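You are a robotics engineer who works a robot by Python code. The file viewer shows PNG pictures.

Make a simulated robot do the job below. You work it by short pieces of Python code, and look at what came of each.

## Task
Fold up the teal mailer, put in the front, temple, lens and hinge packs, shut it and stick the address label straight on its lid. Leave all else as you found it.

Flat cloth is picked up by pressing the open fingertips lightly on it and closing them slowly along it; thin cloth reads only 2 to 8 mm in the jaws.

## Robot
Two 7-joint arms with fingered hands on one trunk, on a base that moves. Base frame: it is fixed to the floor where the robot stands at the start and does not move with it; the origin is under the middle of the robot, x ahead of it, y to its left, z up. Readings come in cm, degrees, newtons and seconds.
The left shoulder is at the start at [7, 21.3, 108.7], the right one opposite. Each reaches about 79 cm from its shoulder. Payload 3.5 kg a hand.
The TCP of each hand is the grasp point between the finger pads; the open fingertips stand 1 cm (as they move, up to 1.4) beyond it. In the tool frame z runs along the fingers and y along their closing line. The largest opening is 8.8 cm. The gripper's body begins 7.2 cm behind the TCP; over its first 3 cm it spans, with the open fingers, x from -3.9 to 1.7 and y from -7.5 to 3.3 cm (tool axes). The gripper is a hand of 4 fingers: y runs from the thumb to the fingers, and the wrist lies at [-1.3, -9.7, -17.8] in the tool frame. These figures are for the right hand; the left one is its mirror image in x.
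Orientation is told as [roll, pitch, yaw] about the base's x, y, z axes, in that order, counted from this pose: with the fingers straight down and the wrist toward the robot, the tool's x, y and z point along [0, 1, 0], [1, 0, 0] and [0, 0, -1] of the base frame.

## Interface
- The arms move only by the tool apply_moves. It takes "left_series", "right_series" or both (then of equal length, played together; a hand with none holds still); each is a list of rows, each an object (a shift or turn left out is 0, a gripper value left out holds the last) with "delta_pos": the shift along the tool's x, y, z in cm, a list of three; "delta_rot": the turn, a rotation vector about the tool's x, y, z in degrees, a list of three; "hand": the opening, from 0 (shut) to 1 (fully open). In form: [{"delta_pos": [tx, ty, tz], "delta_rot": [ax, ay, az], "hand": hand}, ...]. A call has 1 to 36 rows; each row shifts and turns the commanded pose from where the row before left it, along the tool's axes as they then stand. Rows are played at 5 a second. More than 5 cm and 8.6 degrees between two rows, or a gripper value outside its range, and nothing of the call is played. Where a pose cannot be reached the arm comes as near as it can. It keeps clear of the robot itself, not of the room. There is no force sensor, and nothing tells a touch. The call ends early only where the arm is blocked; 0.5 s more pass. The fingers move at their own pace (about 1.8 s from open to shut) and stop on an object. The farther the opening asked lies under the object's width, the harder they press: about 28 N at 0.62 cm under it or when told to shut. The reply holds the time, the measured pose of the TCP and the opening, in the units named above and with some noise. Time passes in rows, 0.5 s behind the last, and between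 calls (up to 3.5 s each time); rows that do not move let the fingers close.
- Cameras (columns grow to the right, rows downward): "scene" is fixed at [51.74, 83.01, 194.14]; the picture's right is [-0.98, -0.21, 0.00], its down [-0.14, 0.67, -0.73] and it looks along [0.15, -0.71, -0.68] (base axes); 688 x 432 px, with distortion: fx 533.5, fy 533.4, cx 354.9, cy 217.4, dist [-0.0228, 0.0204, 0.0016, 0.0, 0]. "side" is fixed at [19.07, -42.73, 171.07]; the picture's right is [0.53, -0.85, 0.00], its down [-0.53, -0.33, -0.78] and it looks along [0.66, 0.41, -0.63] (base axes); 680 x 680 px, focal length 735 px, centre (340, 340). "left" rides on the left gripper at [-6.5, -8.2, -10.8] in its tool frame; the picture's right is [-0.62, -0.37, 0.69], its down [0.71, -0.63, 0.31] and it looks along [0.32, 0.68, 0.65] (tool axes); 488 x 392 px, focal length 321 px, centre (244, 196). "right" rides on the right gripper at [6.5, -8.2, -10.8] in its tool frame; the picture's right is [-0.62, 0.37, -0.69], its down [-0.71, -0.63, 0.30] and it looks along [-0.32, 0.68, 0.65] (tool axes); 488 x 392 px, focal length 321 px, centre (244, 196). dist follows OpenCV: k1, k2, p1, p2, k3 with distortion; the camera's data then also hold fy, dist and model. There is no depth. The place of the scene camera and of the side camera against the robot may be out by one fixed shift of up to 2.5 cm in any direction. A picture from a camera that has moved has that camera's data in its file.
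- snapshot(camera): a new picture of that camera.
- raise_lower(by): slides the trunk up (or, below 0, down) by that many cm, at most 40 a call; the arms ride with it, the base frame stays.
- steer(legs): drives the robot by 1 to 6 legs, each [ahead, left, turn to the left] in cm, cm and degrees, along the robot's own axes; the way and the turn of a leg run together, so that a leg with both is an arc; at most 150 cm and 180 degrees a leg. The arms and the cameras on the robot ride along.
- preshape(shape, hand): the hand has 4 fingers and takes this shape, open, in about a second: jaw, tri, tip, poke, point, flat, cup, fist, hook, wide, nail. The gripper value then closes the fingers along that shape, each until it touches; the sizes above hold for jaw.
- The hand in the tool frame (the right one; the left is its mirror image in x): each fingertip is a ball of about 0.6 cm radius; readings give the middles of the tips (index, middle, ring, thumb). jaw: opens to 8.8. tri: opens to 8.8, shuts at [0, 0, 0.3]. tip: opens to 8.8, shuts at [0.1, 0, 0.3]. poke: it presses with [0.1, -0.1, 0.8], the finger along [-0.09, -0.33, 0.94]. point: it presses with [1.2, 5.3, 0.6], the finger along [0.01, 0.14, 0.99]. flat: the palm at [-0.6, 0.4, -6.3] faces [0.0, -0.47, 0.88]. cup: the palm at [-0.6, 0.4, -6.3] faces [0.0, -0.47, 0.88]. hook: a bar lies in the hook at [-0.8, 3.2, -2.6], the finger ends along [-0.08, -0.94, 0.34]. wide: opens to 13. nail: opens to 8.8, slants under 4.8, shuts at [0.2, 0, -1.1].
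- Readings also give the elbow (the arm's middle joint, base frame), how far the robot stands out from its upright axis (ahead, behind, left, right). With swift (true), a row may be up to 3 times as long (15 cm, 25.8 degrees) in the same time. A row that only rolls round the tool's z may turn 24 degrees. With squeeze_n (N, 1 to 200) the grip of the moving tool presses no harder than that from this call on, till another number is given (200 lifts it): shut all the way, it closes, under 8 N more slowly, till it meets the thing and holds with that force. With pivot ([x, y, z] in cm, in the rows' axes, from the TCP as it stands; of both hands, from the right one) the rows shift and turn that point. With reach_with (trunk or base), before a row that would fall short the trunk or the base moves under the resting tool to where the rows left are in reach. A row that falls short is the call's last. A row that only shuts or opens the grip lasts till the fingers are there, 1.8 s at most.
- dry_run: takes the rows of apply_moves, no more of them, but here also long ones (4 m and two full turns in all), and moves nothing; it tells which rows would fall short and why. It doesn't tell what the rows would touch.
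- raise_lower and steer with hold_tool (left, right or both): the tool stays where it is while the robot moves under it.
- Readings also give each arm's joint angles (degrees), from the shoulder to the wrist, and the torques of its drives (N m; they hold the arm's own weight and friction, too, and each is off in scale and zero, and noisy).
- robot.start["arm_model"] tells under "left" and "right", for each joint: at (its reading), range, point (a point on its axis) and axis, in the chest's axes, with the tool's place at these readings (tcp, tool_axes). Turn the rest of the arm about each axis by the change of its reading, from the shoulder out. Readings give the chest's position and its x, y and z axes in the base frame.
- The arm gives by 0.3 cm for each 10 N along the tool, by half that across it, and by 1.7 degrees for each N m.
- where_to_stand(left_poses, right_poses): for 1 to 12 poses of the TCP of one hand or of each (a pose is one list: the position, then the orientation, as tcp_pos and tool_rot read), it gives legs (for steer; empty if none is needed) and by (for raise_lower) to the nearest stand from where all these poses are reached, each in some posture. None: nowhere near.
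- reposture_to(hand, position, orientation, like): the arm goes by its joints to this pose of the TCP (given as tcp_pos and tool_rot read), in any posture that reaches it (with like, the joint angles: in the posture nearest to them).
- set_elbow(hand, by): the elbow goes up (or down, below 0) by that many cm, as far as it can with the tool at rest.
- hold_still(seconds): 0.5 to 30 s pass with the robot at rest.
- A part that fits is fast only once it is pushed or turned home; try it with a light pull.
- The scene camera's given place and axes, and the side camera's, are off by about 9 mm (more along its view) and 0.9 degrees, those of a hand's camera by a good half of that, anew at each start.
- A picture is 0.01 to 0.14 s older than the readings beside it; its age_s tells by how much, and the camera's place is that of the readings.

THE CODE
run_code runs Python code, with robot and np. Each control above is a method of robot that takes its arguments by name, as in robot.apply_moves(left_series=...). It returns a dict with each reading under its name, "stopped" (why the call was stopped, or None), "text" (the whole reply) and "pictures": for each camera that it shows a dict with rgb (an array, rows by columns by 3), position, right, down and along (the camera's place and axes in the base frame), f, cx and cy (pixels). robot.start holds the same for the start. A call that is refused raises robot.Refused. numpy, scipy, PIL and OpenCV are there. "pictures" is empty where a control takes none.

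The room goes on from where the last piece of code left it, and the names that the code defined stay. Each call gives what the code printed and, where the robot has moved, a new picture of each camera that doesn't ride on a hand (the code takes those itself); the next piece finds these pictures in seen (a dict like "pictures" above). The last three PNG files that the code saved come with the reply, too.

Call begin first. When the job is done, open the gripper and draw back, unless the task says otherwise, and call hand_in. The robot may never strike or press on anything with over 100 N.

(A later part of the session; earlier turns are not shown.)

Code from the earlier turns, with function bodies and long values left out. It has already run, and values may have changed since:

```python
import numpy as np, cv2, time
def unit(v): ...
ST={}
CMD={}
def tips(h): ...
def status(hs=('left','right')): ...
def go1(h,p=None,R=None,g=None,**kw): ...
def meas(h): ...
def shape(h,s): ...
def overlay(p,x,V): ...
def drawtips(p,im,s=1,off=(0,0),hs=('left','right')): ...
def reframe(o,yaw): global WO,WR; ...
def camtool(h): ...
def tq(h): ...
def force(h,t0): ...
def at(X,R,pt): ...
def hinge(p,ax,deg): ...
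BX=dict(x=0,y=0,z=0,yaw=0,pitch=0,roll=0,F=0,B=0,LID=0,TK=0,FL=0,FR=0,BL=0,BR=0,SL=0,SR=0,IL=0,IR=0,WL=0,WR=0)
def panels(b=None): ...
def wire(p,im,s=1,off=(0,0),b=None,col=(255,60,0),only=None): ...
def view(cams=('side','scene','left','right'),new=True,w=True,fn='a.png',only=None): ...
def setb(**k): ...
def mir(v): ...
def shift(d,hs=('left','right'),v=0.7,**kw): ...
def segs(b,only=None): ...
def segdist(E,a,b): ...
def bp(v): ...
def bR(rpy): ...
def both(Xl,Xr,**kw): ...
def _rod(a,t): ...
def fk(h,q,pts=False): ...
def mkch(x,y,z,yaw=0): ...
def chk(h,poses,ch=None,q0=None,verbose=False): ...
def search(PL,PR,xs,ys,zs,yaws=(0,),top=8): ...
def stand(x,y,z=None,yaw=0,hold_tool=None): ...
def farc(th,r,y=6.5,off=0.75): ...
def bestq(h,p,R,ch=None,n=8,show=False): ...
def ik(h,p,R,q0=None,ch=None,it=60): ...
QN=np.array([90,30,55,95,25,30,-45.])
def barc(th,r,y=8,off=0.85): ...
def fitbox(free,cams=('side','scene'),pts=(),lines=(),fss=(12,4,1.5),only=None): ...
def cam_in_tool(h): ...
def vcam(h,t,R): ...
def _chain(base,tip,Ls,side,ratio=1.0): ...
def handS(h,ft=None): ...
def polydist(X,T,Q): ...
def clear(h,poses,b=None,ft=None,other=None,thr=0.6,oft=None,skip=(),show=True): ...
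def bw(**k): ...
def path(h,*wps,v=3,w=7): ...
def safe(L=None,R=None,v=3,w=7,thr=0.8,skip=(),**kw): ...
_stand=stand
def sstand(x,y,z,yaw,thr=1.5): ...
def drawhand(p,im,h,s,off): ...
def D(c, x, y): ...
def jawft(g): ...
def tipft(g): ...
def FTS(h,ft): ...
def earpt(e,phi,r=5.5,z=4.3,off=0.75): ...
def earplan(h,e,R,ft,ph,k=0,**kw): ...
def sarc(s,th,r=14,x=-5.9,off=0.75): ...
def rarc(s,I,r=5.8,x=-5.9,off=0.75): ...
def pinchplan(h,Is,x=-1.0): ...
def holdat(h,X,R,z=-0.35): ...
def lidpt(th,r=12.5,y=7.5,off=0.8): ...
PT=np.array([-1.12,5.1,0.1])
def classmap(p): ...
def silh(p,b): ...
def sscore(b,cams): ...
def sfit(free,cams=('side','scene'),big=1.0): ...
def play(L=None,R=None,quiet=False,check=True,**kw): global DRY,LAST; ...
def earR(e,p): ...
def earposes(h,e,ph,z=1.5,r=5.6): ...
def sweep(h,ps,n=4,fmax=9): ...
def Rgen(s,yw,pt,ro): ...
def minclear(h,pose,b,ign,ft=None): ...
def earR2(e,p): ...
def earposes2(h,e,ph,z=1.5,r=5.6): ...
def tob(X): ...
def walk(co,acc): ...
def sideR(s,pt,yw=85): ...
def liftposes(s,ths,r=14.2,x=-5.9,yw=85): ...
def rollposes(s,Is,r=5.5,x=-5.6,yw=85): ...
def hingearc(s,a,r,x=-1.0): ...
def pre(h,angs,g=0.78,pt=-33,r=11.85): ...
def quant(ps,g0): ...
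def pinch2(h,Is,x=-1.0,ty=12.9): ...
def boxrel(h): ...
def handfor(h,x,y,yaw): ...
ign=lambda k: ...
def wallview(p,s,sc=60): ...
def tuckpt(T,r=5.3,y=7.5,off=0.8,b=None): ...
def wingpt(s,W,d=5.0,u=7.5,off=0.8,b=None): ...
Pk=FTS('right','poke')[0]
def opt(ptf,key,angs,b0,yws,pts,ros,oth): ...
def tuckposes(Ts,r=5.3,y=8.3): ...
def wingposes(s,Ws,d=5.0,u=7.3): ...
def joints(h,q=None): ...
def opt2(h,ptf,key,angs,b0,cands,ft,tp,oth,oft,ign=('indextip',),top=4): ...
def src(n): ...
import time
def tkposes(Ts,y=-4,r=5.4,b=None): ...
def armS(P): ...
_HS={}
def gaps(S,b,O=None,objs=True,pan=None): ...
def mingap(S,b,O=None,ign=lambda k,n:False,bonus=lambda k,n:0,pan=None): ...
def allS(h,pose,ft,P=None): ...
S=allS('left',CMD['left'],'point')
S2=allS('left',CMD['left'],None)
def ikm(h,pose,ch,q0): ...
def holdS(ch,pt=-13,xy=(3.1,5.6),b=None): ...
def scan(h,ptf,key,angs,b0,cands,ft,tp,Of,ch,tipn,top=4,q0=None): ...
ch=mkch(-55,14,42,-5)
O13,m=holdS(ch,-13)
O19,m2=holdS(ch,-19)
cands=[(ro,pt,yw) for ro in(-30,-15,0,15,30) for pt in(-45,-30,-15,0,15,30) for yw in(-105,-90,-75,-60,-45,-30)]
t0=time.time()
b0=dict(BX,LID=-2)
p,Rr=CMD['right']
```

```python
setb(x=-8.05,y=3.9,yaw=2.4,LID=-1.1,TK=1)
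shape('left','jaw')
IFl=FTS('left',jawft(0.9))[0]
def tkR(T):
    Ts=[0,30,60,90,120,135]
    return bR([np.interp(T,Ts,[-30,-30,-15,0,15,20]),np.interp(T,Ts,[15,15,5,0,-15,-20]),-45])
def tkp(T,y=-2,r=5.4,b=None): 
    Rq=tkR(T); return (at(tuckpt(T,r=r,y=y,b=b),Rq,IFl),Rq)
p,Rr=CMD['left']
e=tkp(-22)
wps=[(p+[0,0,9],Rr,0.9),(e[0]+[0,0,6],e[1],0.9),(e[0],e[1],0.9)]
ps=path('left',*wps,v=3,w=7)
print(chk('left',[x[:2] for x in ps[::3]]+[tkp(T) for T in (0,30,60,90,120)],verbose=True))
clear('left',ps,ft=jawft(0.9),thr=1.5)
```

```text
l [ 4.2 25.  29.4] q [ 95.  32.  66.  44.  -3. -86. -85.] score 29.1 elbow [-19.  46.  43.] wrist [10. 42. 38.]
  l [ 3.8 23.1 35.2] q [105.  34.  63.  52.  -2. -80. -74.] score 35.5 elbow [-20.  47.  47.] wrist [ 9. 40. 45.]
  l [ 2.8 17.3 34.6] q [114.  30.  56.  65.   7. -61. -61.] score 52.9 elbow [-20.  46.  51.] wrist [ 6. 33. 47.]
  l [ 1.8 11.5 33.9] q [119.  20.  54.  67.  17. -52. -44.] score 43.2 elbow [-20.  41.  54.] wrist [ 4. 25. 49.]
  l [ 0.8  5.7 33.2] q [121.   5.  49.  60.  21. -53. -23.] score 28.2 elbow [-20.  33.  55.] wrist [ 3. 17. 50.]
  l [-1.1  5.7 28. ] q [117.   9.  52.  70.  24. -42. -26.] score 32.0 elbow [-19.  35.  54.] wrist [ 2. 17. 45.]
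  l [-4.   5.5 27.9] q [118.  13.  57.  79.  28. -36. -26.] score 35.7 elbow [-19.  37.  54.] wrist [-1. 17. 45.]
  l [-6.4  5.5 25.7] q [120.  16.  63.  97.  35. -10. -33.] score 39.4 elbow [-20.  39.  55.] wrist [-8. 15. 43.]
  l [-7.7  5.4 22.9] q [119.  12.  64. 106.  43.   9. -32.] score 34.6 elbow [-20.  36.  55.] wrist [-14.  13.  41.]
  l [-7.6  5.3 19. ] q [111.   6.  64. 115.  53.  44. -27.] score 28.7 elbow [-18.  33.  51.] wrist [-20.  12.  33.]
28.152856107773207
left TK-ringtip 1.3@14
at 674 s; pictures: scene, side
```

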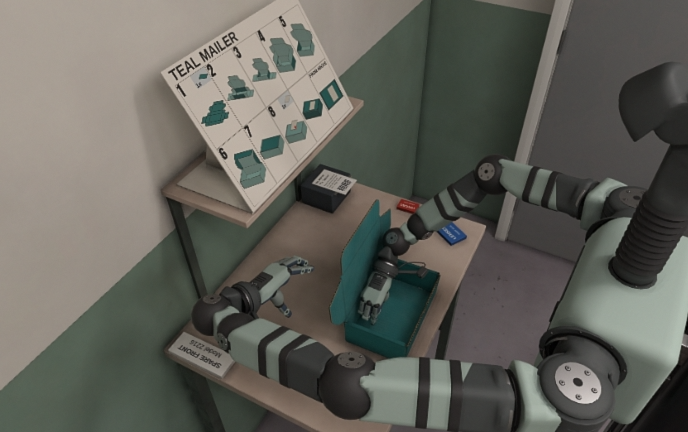

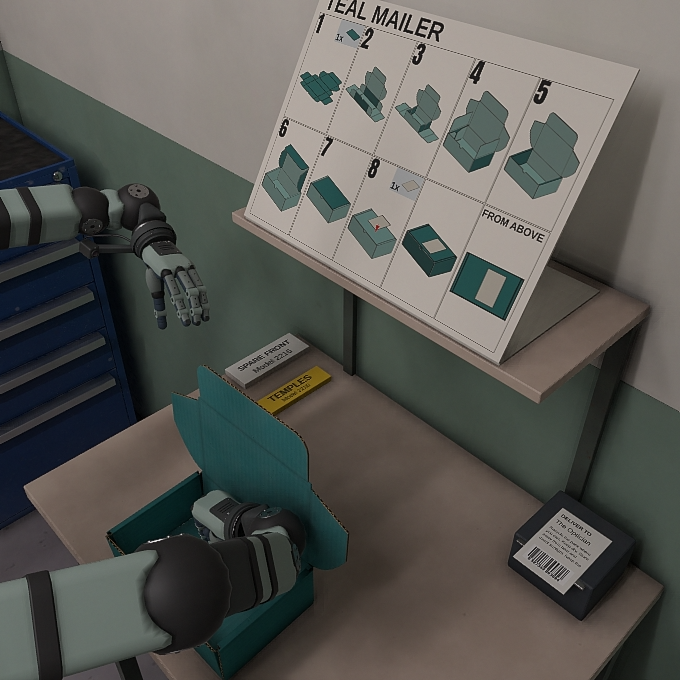

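```python
JL=FTS('left',jawft(0.9))
clear('left',ps,ft=JL,thr=1.5)
play(L=ps)
HR13=Rgen(-1,90,-13,0)
t=at(bp([3.15,4.6,1.3]),HR13,Pk)
clear('right',path('right',(t,HR13),v=0.6,w=2),thr=0.7)
go1('right',t,HR13,v=0.6,w=2)
t0R=tq('right')
holdat('right',[3.15,4.6],HR13,z=-0.4)
status(); print(tob(joints('right')[5]),tob(joints('right')[4]))
view()
```

```text
left clear
L pos [ 0.83  5.44 26.88] rpy [-30.   15.1 -42.9] err [ 0.04 -0.29 -0.36] 0.3deg w 8.03 q [110.   8.  64.  58.  42. -42. -42.]
right LID-flange -0.2@3; LID-palm 0.4@3; LID-wrist -0.7@3; WR-wrist -0.3@3; base-indextip 0.5@3
R pos [-4.96  8.48  1.29] rpy [  0.1 -13.1  92.4] err [-0.07  0.05 -0.06] 0.1deg w 0.02 q [ 85.  13.  35.  62. -17. -39. -99.]
hold [-5.73 -1.95 25.78] [-4.98  8.34  0.46]
L pos [ 0.62  5.53 27.03] rpy [-29.9  14.8 -42.7] err [-0.17 -0.2  -0.21] 0.3deg w 8.03 q [109.   8.  64.  58.  41. -42. -42.]
R pos [-4.81  8.57  0.75] rpy [ -0.3 -13.9  92.9] err [0.08 0.13 1.1 ] 1.0deg w 0.02 q [ 83.  12.  35.  59. -18. -41. -99.]
[ 4.44 -8.84 15.94] [ -0.22 -12.66  19.95]
at 680 s; pictures: scene, side, a.png
```

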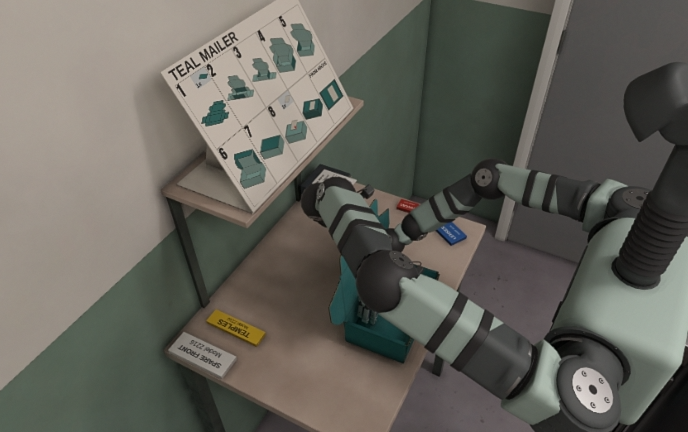

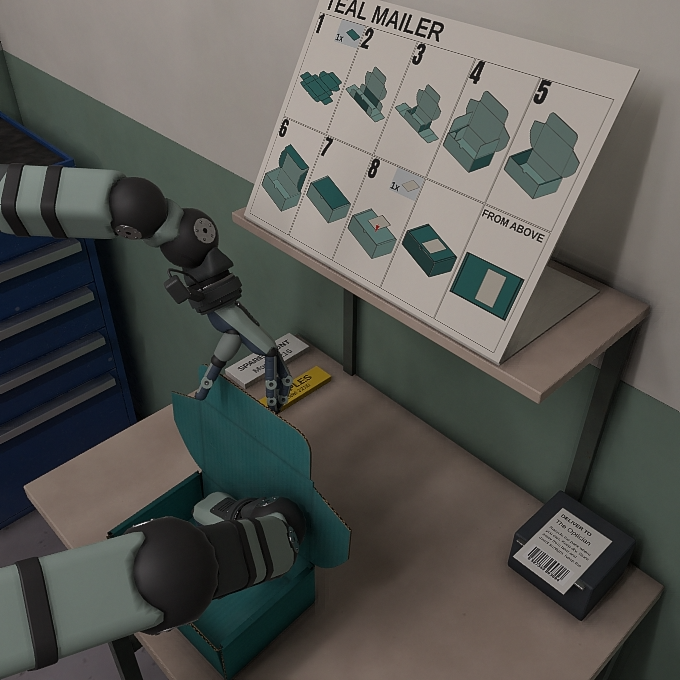

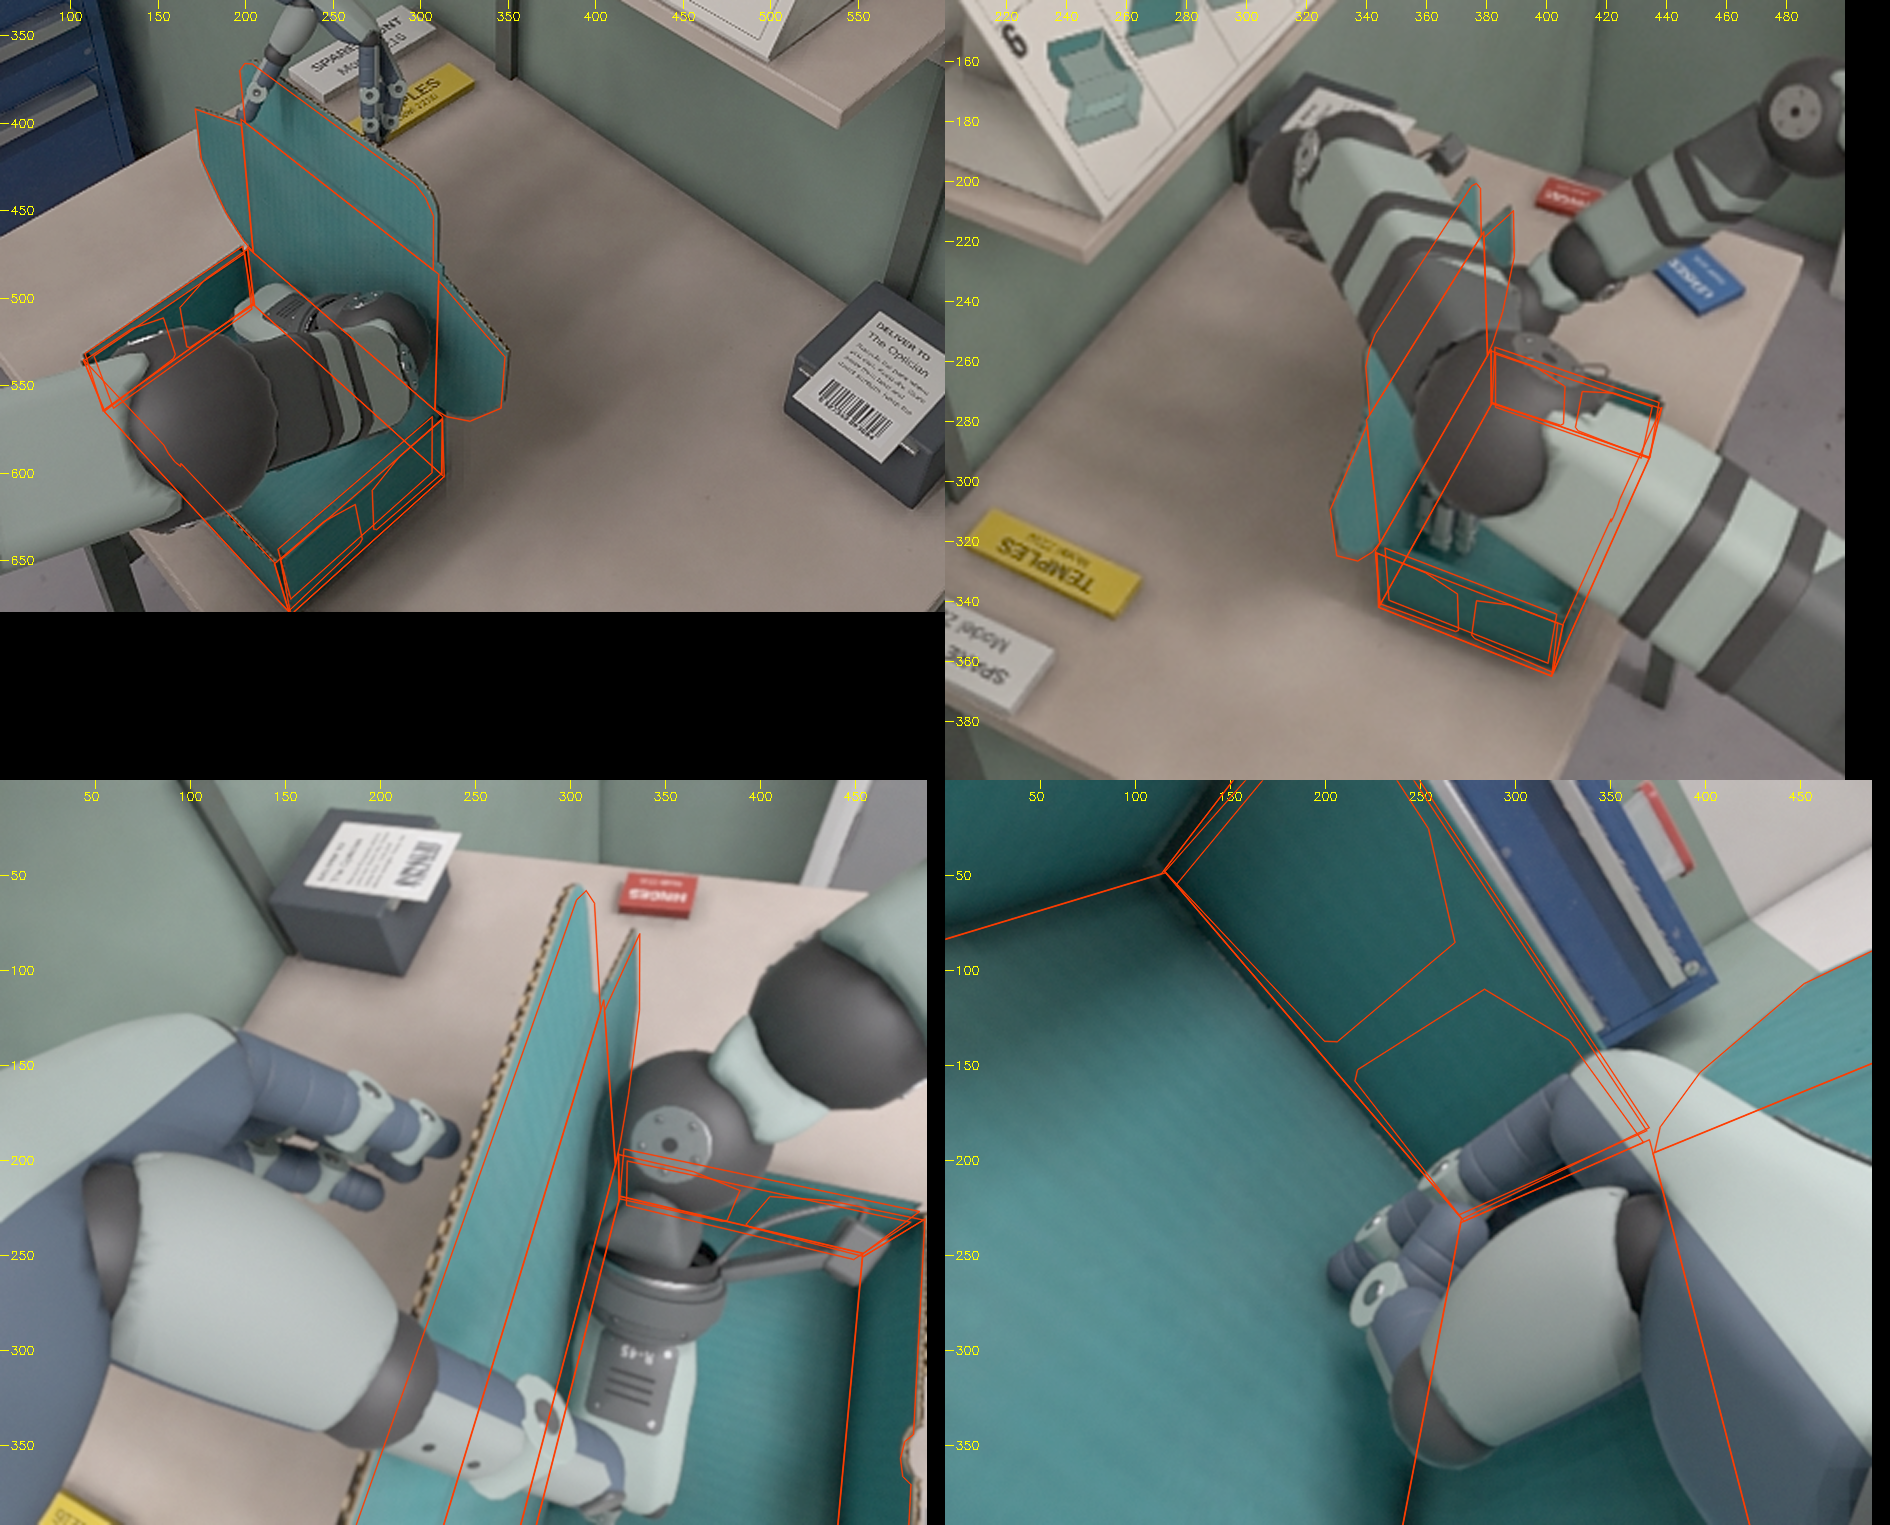

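```python
sfit(['x','y','yaw','LID'],cams=('side','left'))
setb(LID=-2)
ps=[tkp(T) for T in np.arange(-17,37,4.5)]
sweep('left',ps,n=4)
setb(TK=33)
view(); 
```

```text
{'x': -8.05, 'y': 3.65, 'yaw': 2.95, 'LID': -1.6}
4 err [-0.14  0.08  0.  ] 0.3 F [ 0.38 -0.92 -0.48] | 8 err [-0.07  0.1  -0.09] 0.2 F [ 4.67 -0.01  0.18] | 12 err [0.05 0.02 0.18] 0.4 F [ 9.07 -1.06 -1.96] |
at 685 s; pictures: scene, side, a.png
```

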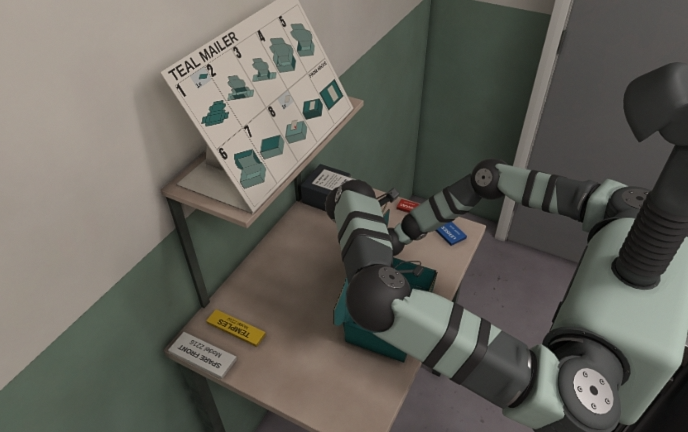

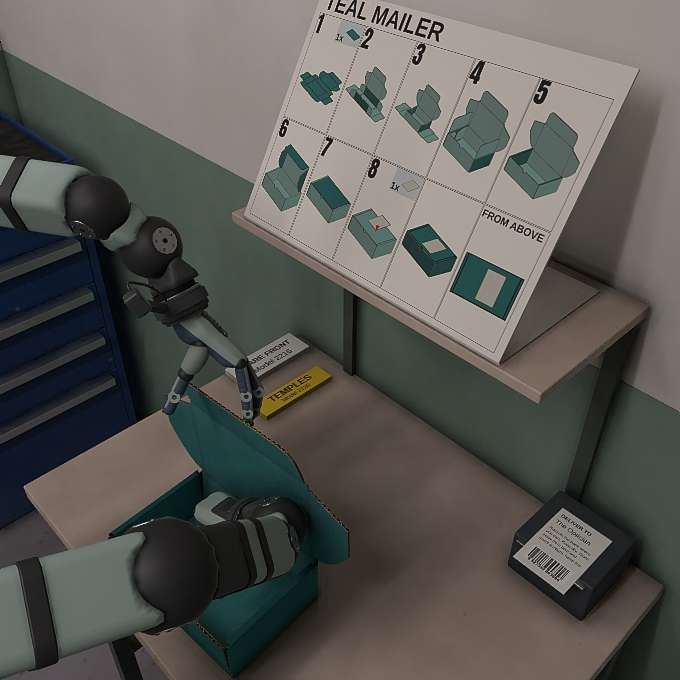

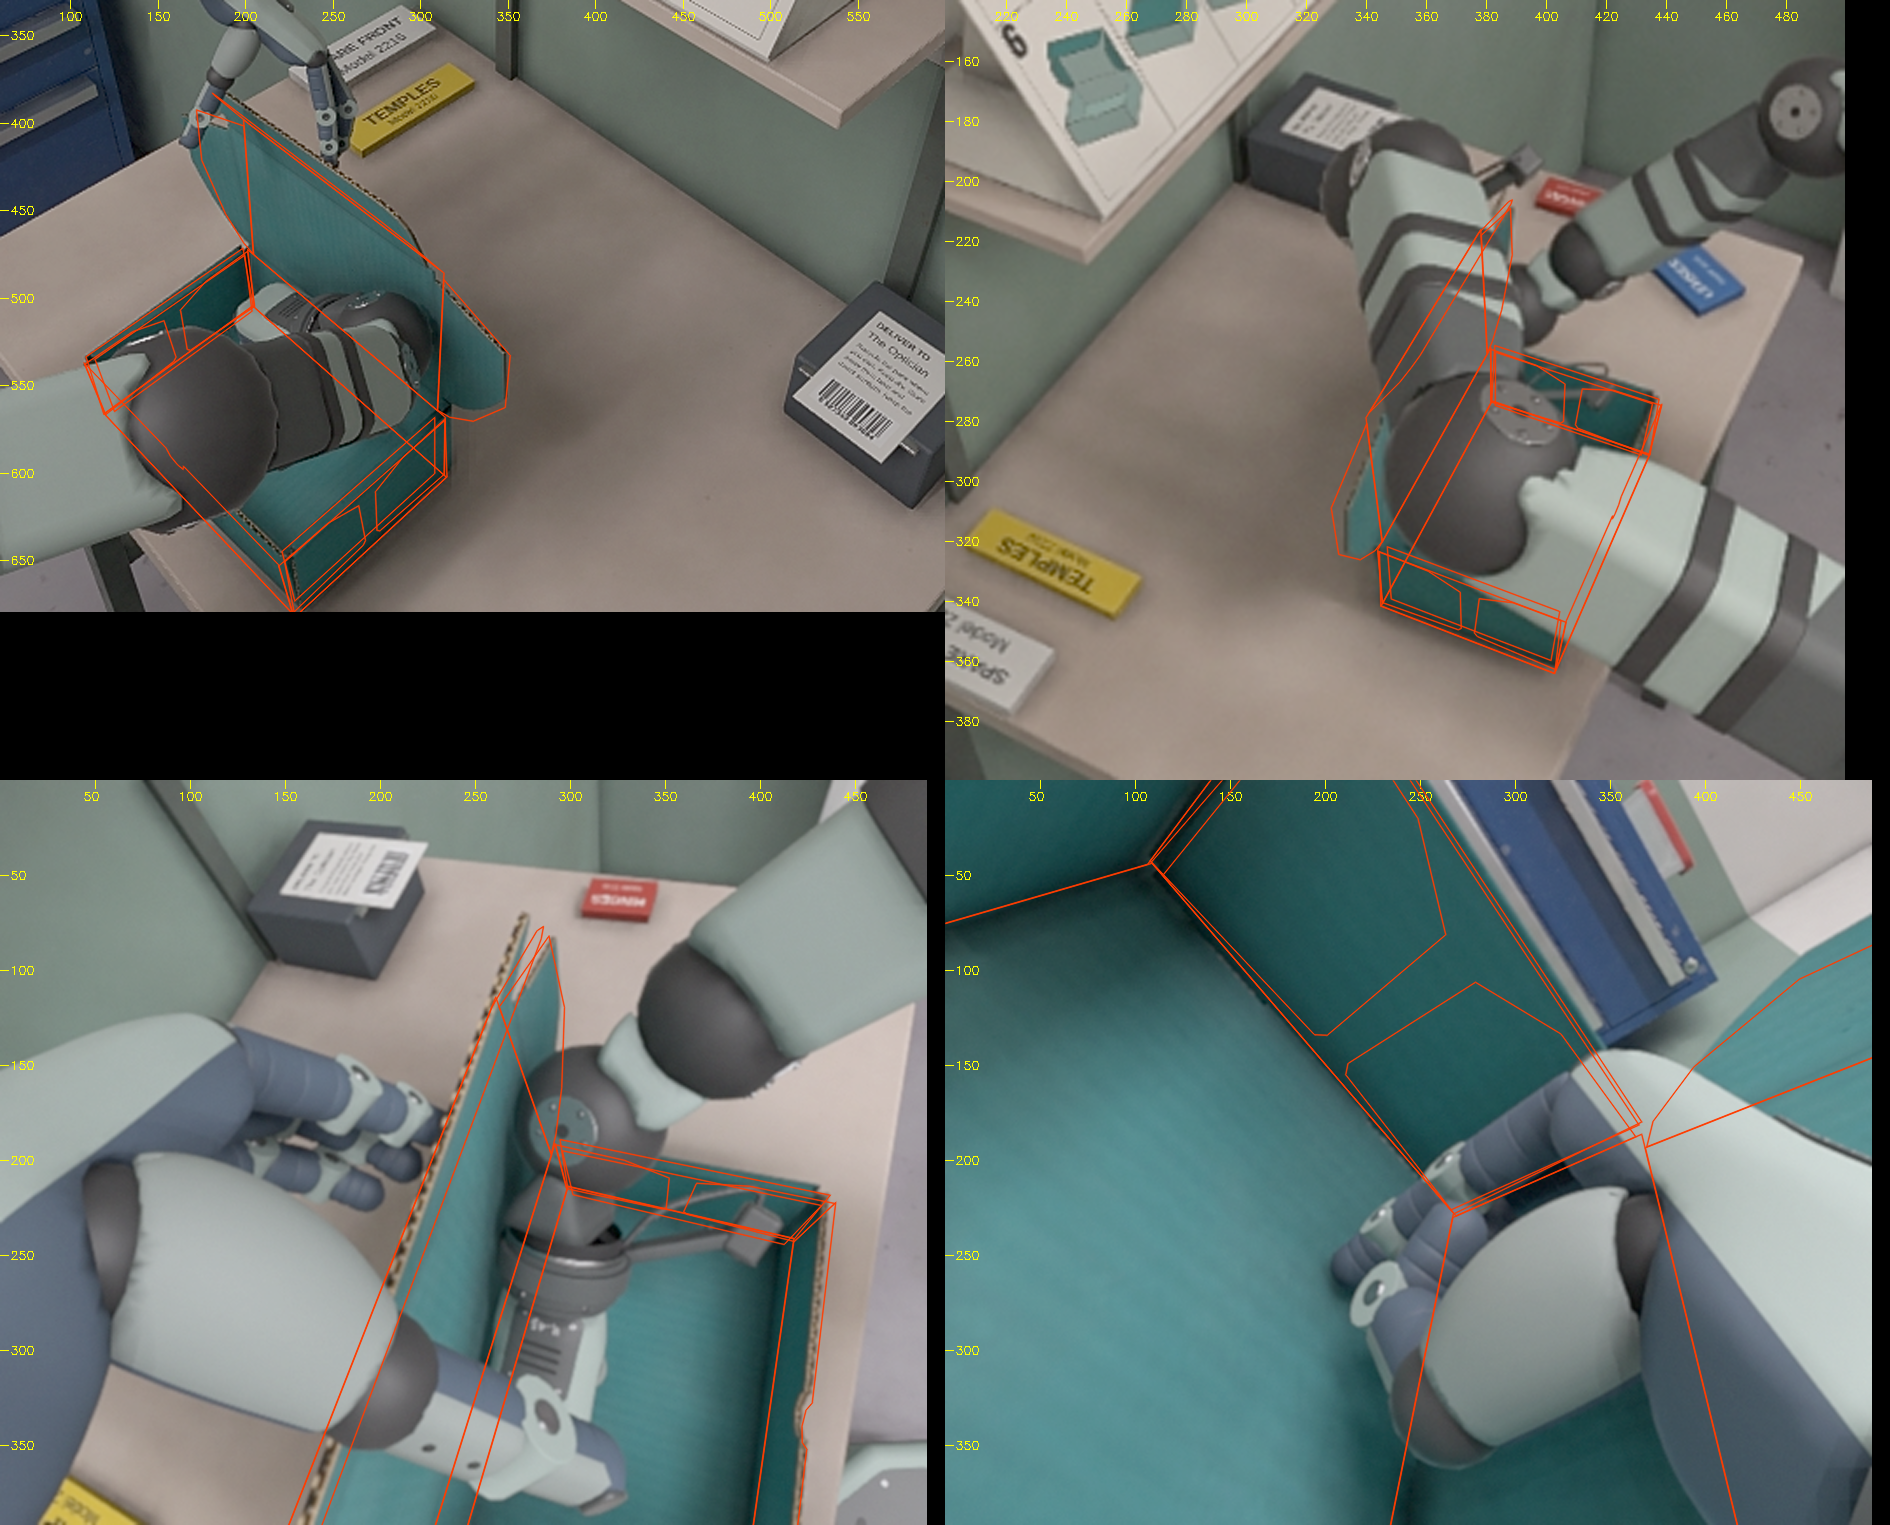

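```python
B0=dict(BX)
sfit(['x','y','yaw','LID','TK'],cams=('side','left','scene'))
sfit(['x','y','z','yaw','pitch','roll','LID','TK'],cams=('side','left','scene'))
view(new=False)
print(force('right',t0R)); status()
```

```text
{'x': -7.83, 'y': 3.68, 'yaw': 4.58, 'LID': 1.1, 'TK': 22.45}
{'x': -7.68, 'y': 3.56, 'z': 0.07, 'yaw': 4.5, 'pitch': -0.52, 'roll': -0.22, 'LID': 2.0, 'TK': 19.45}
[-4.17 -3.42 24.96]
L pos [-3.84  5.36 27.95] rpy [-28.7  14.  -41.7] err [0.05 0.02 0.18] 0.4deg w 7.95 q [111.  16.  72.  77.  45. -30. -37.]
R pos [-4.71  8.74  0.81] rpy [ -0.5 -13.8  92.8] err [0.18 0.3  1.16] 1.0deg w 0.02 q [ 83.  12.  36.  59. -18. -41. -99.]
at 685 s; pictures: a.png
```

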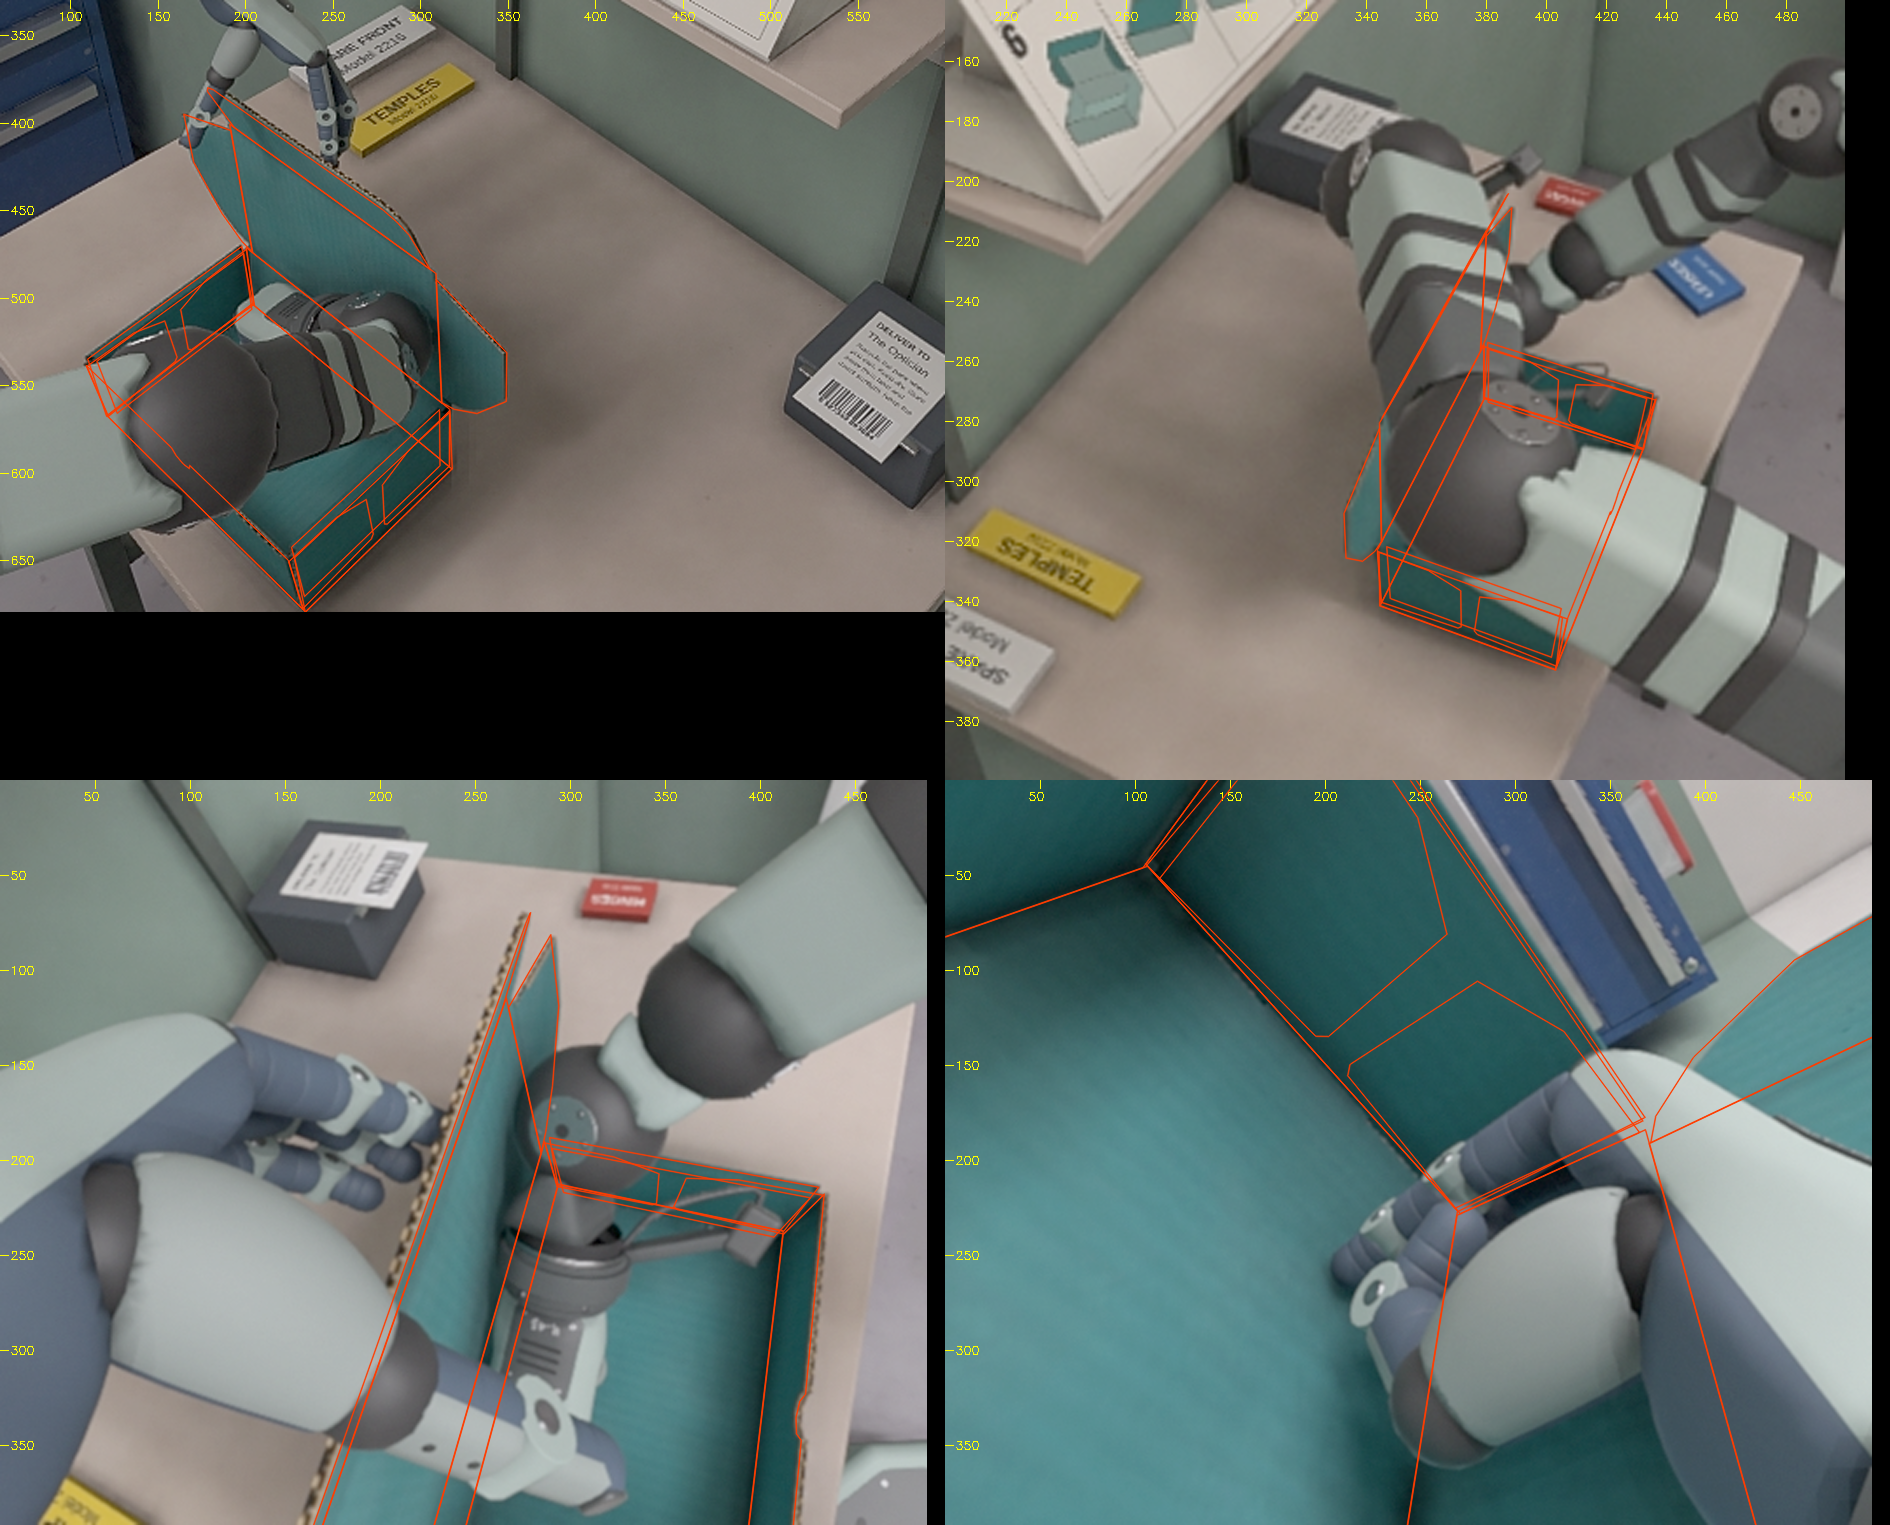

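```python
def tkcoord(X,b=None):
    b=b or BX; Q=panels(b)['TK'][1]; c=(Q[0]+Q[7])/2; e=unit(Q[0]-Q[7]); d=unit((Q[3]+Q[4])/2-c); n=np.cross(e,d)
    return np.round([(X-c)@d,(X-c)@e,(X-c)@n],2)
print([tkcoord(x) for x in tips('left')], 'cmd', tkcoord(CMD['left'][0]+CMD['left'][1]@IFl))
shift([0,0,-0.2],hs=('right',))
print(force('right',t0R))
Ts=np.arange(25,47,4.)
ps=[tkp(T,r=r_) for T,r_ in zip(Ts,np.linspace(5.35,5.15,len(Ts)))]
ps=[(at(tuckpt(T,r=r_,y=-2.1),tkR(T+8),IFl),tkR(T+8)) for T,r_ in zip(Ts,np.linspace(5.35,5.15,len(Ts)))]
print(ps[0][0]-CMD['left'][0])
sweep('left',ps,n=3)
setb(TK=38); view(); sfit(['x','y','yaw','LID','TK'],cams=('side','left','scene')); view(new=False)
```

```text
[array([ 5.08, -2.21,  0.85]), array([ 4.18, -1.25,  1.32]), array([ 3.55, -0.22,  2.04]), array([ 9.01,  4.58, -3.98])] cmd [ 4.97 -2.17  0.65]
R pos [-4.68  8.79  0.78] rpy [ -0.7 -13.9  92.9] err [0.21 0.36 1.33] 1.2deg w 0.02 q [ 83.  12.  36.  58. -18. -41. -99.]
[-1.68 -2.26 26.92]
[-0.59 -0.05  0.27]
3 err [0.08 0.06 0.13] 0.3 F [ 1.68 -1.67  1.51] | 6 err [ 0.01 -0.01  0.4 ] 0.6 F [ 0.13 -0.78  5.51] | 
{'x': -7.09, 'y': 3.56, 'yaw': 7.38, 'LID': 9.0, 'TK': 35.4}
at 688 s; pictures: scene, side, a.png
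```

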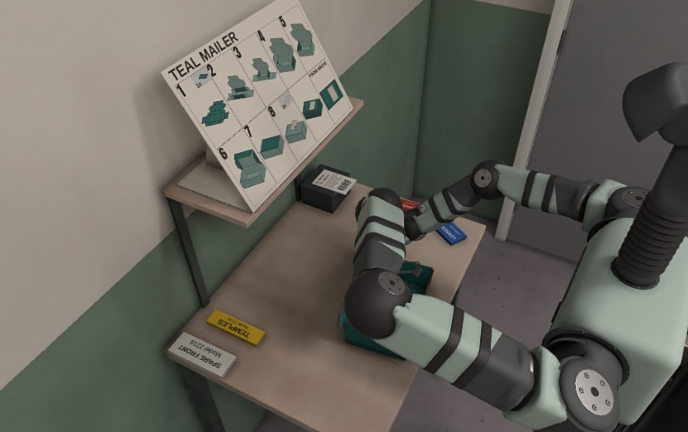

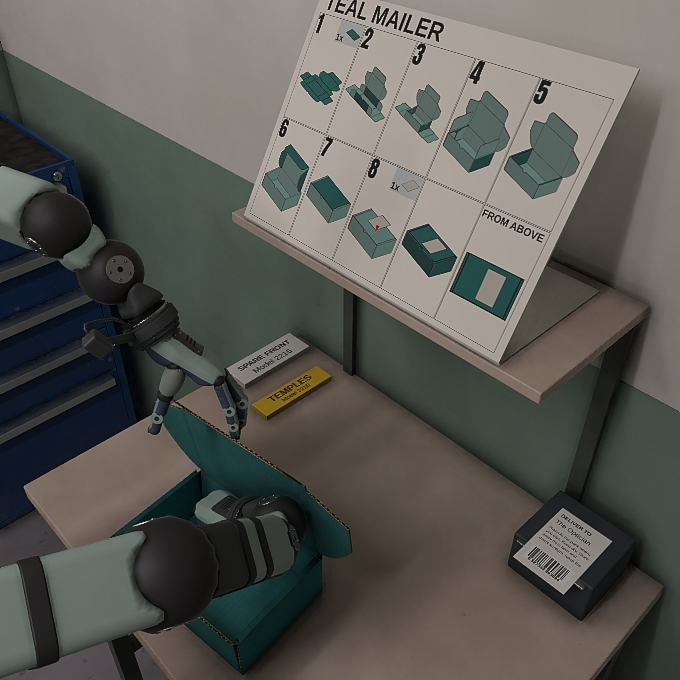

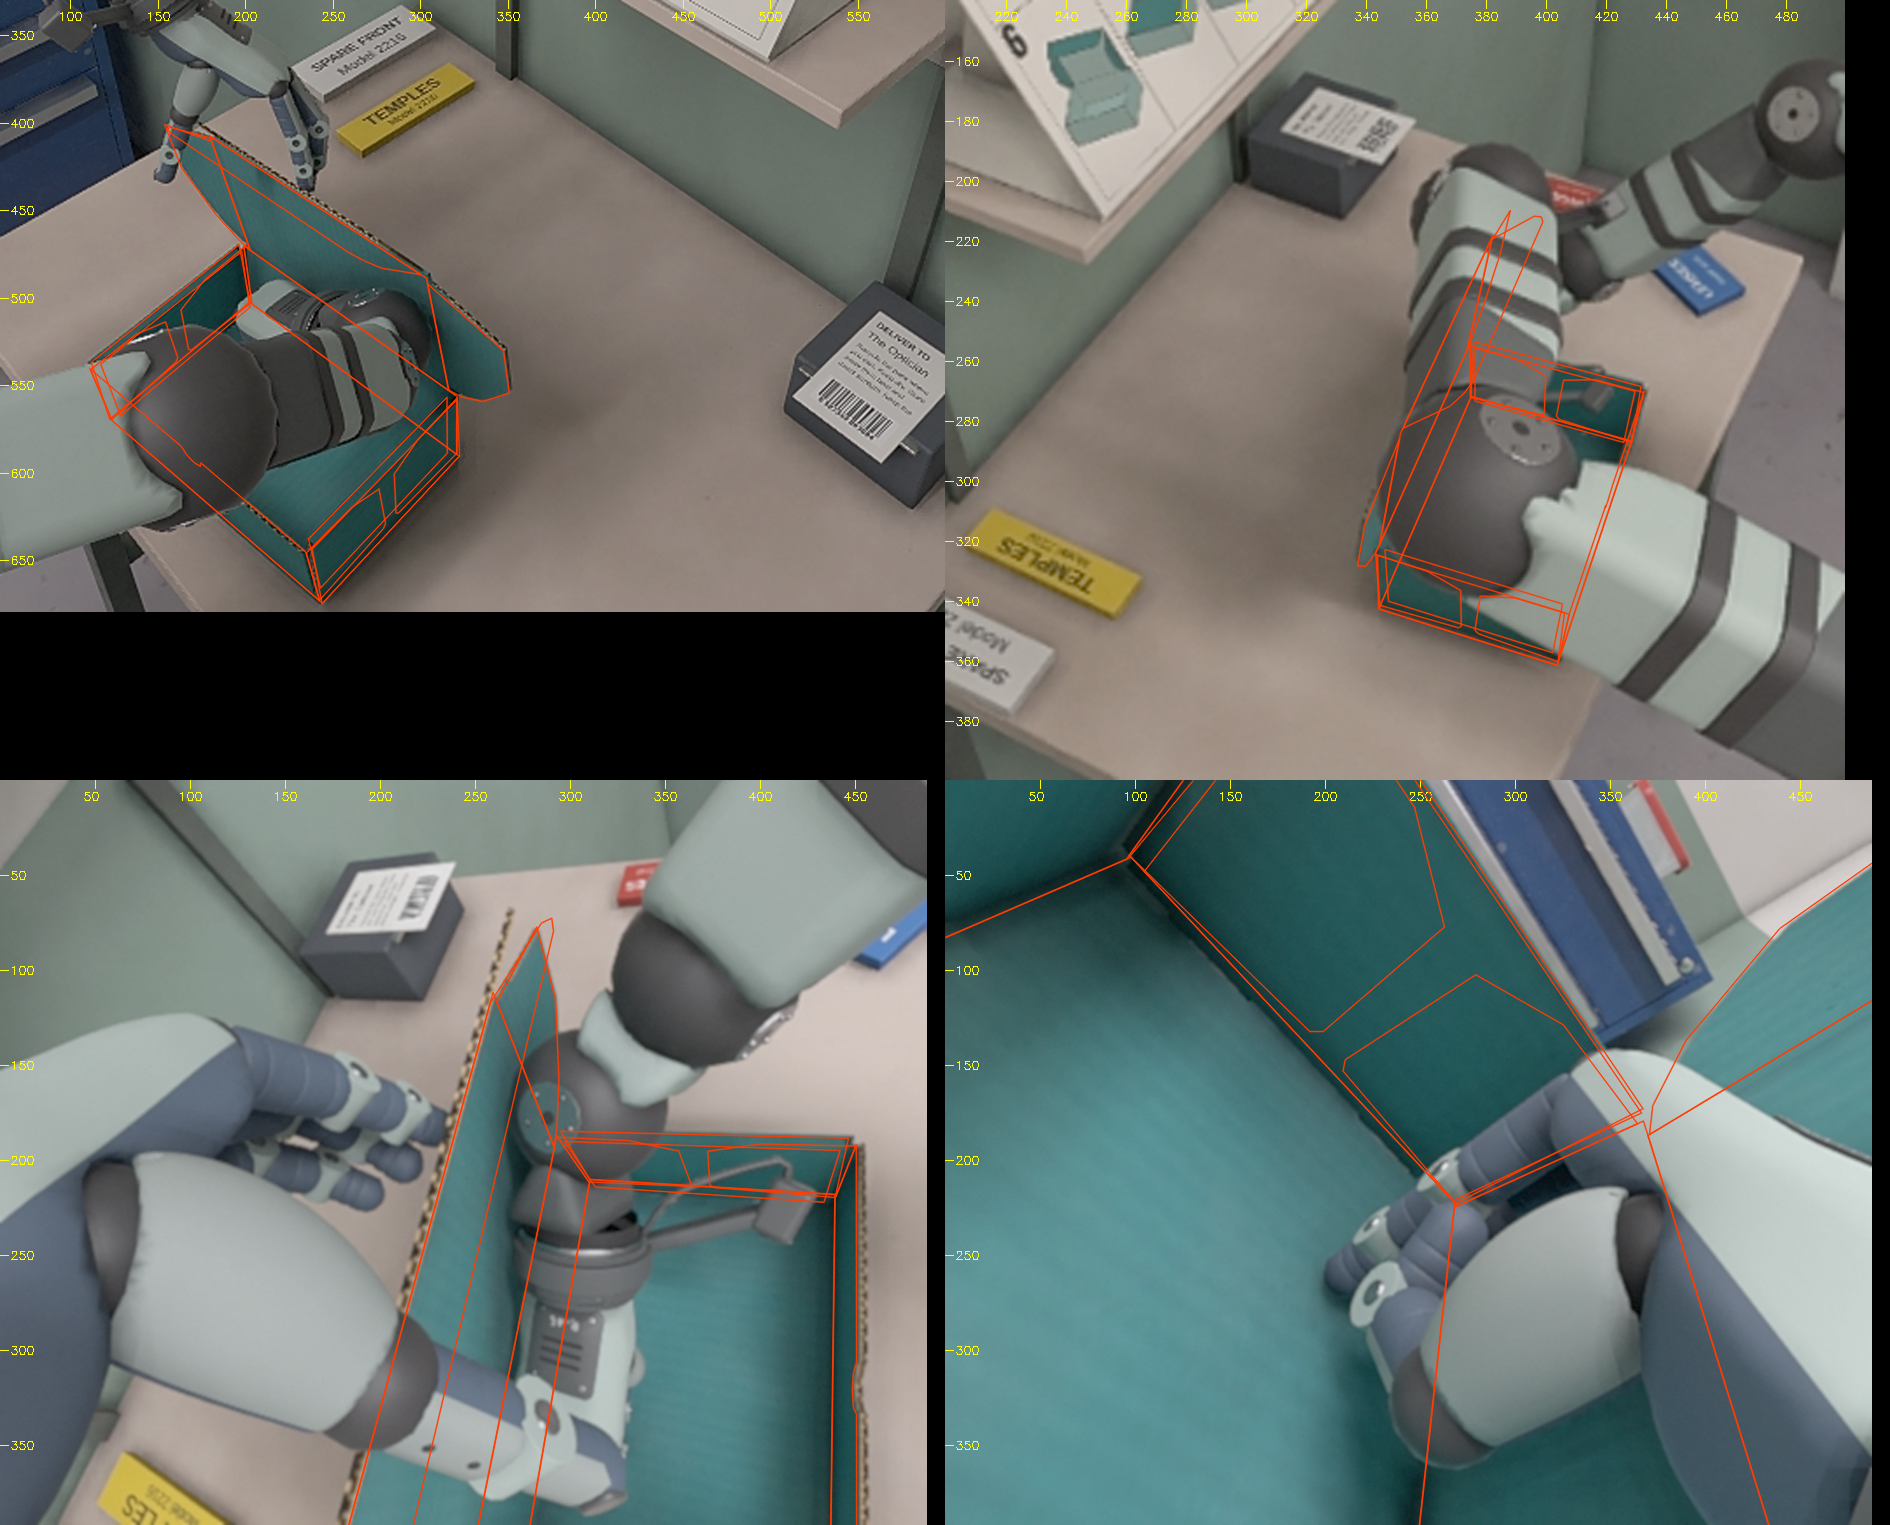

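```python
setb(TK=22); sfit(['TK'],cams=('side','left')); sfit(['x','y','yaw','LID','TK'],cams=('side','left'))
print([tkcoord(x) for x in tips('left')], 'cmd', tkcoord(CMD['left'][0]+CMD['left'][1]@IFl))
print(tob(tips('right')[0]),tob(joints('right')[5]),BX)
S=allS('right',meas('right'),None,joints('right')); N,out=gaps(S,BX)
print([(n,round(d,2)) for n,d in zip(N,out['LID']) if d<1.5])
view(new=False)
```

```text
{'TK': 35.45}
{'x': -7.09, 'y': 3.44, 'yaw': 7.08, 'LID': 9.0, 'TK': 35.0}
[array([ 4.88, -2.21,  1.73]), array([ 3.82, -1.27,  2.13]), array([ 3.05, -0.28,  2.78]), array([ 9.45,  4.89, -1.84])] cmd [ 4.53 -2.11  1.42]
[3.1  4.75 0.66] [ 3.14 -8.53 15.87] {'x': -7.09, 'y': 3.44, 'z': 0.07, 'yaw': 7.08, 'pitch': -0.52, 'roll': -0.22, 'F': 87, 'B': 87.75, 'LID': 9.0, 'TK': 35.0, 'FL': 90, 'FR': 90, 'BL': 90, 'BR': 90, 'SL': 90, 'SR': 90, 'IL': 180, 'IR': 180, 'WL': 0, 'WR': 0}
[(np.str_('ring'), np.float64(0.74)), (np.str_('ring'), np.float64(1.1)), (np.str_('palm'), np.float64(1.49)), (np.str_('palm'), np.float64(0.2)), (np.str_('palm'), np.float64(0.25)), (np.str_('palm'), np.float64(0.29)), (np.str_('palm'), np.float64(0.33)), (np.str_('palm'), np.float64(0.38)), (np.str_('flange'), np.float64(-0.34)), (np.str_('wrist'), np.float64(-1.09))]
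at 688 s; pictures: a.png
```

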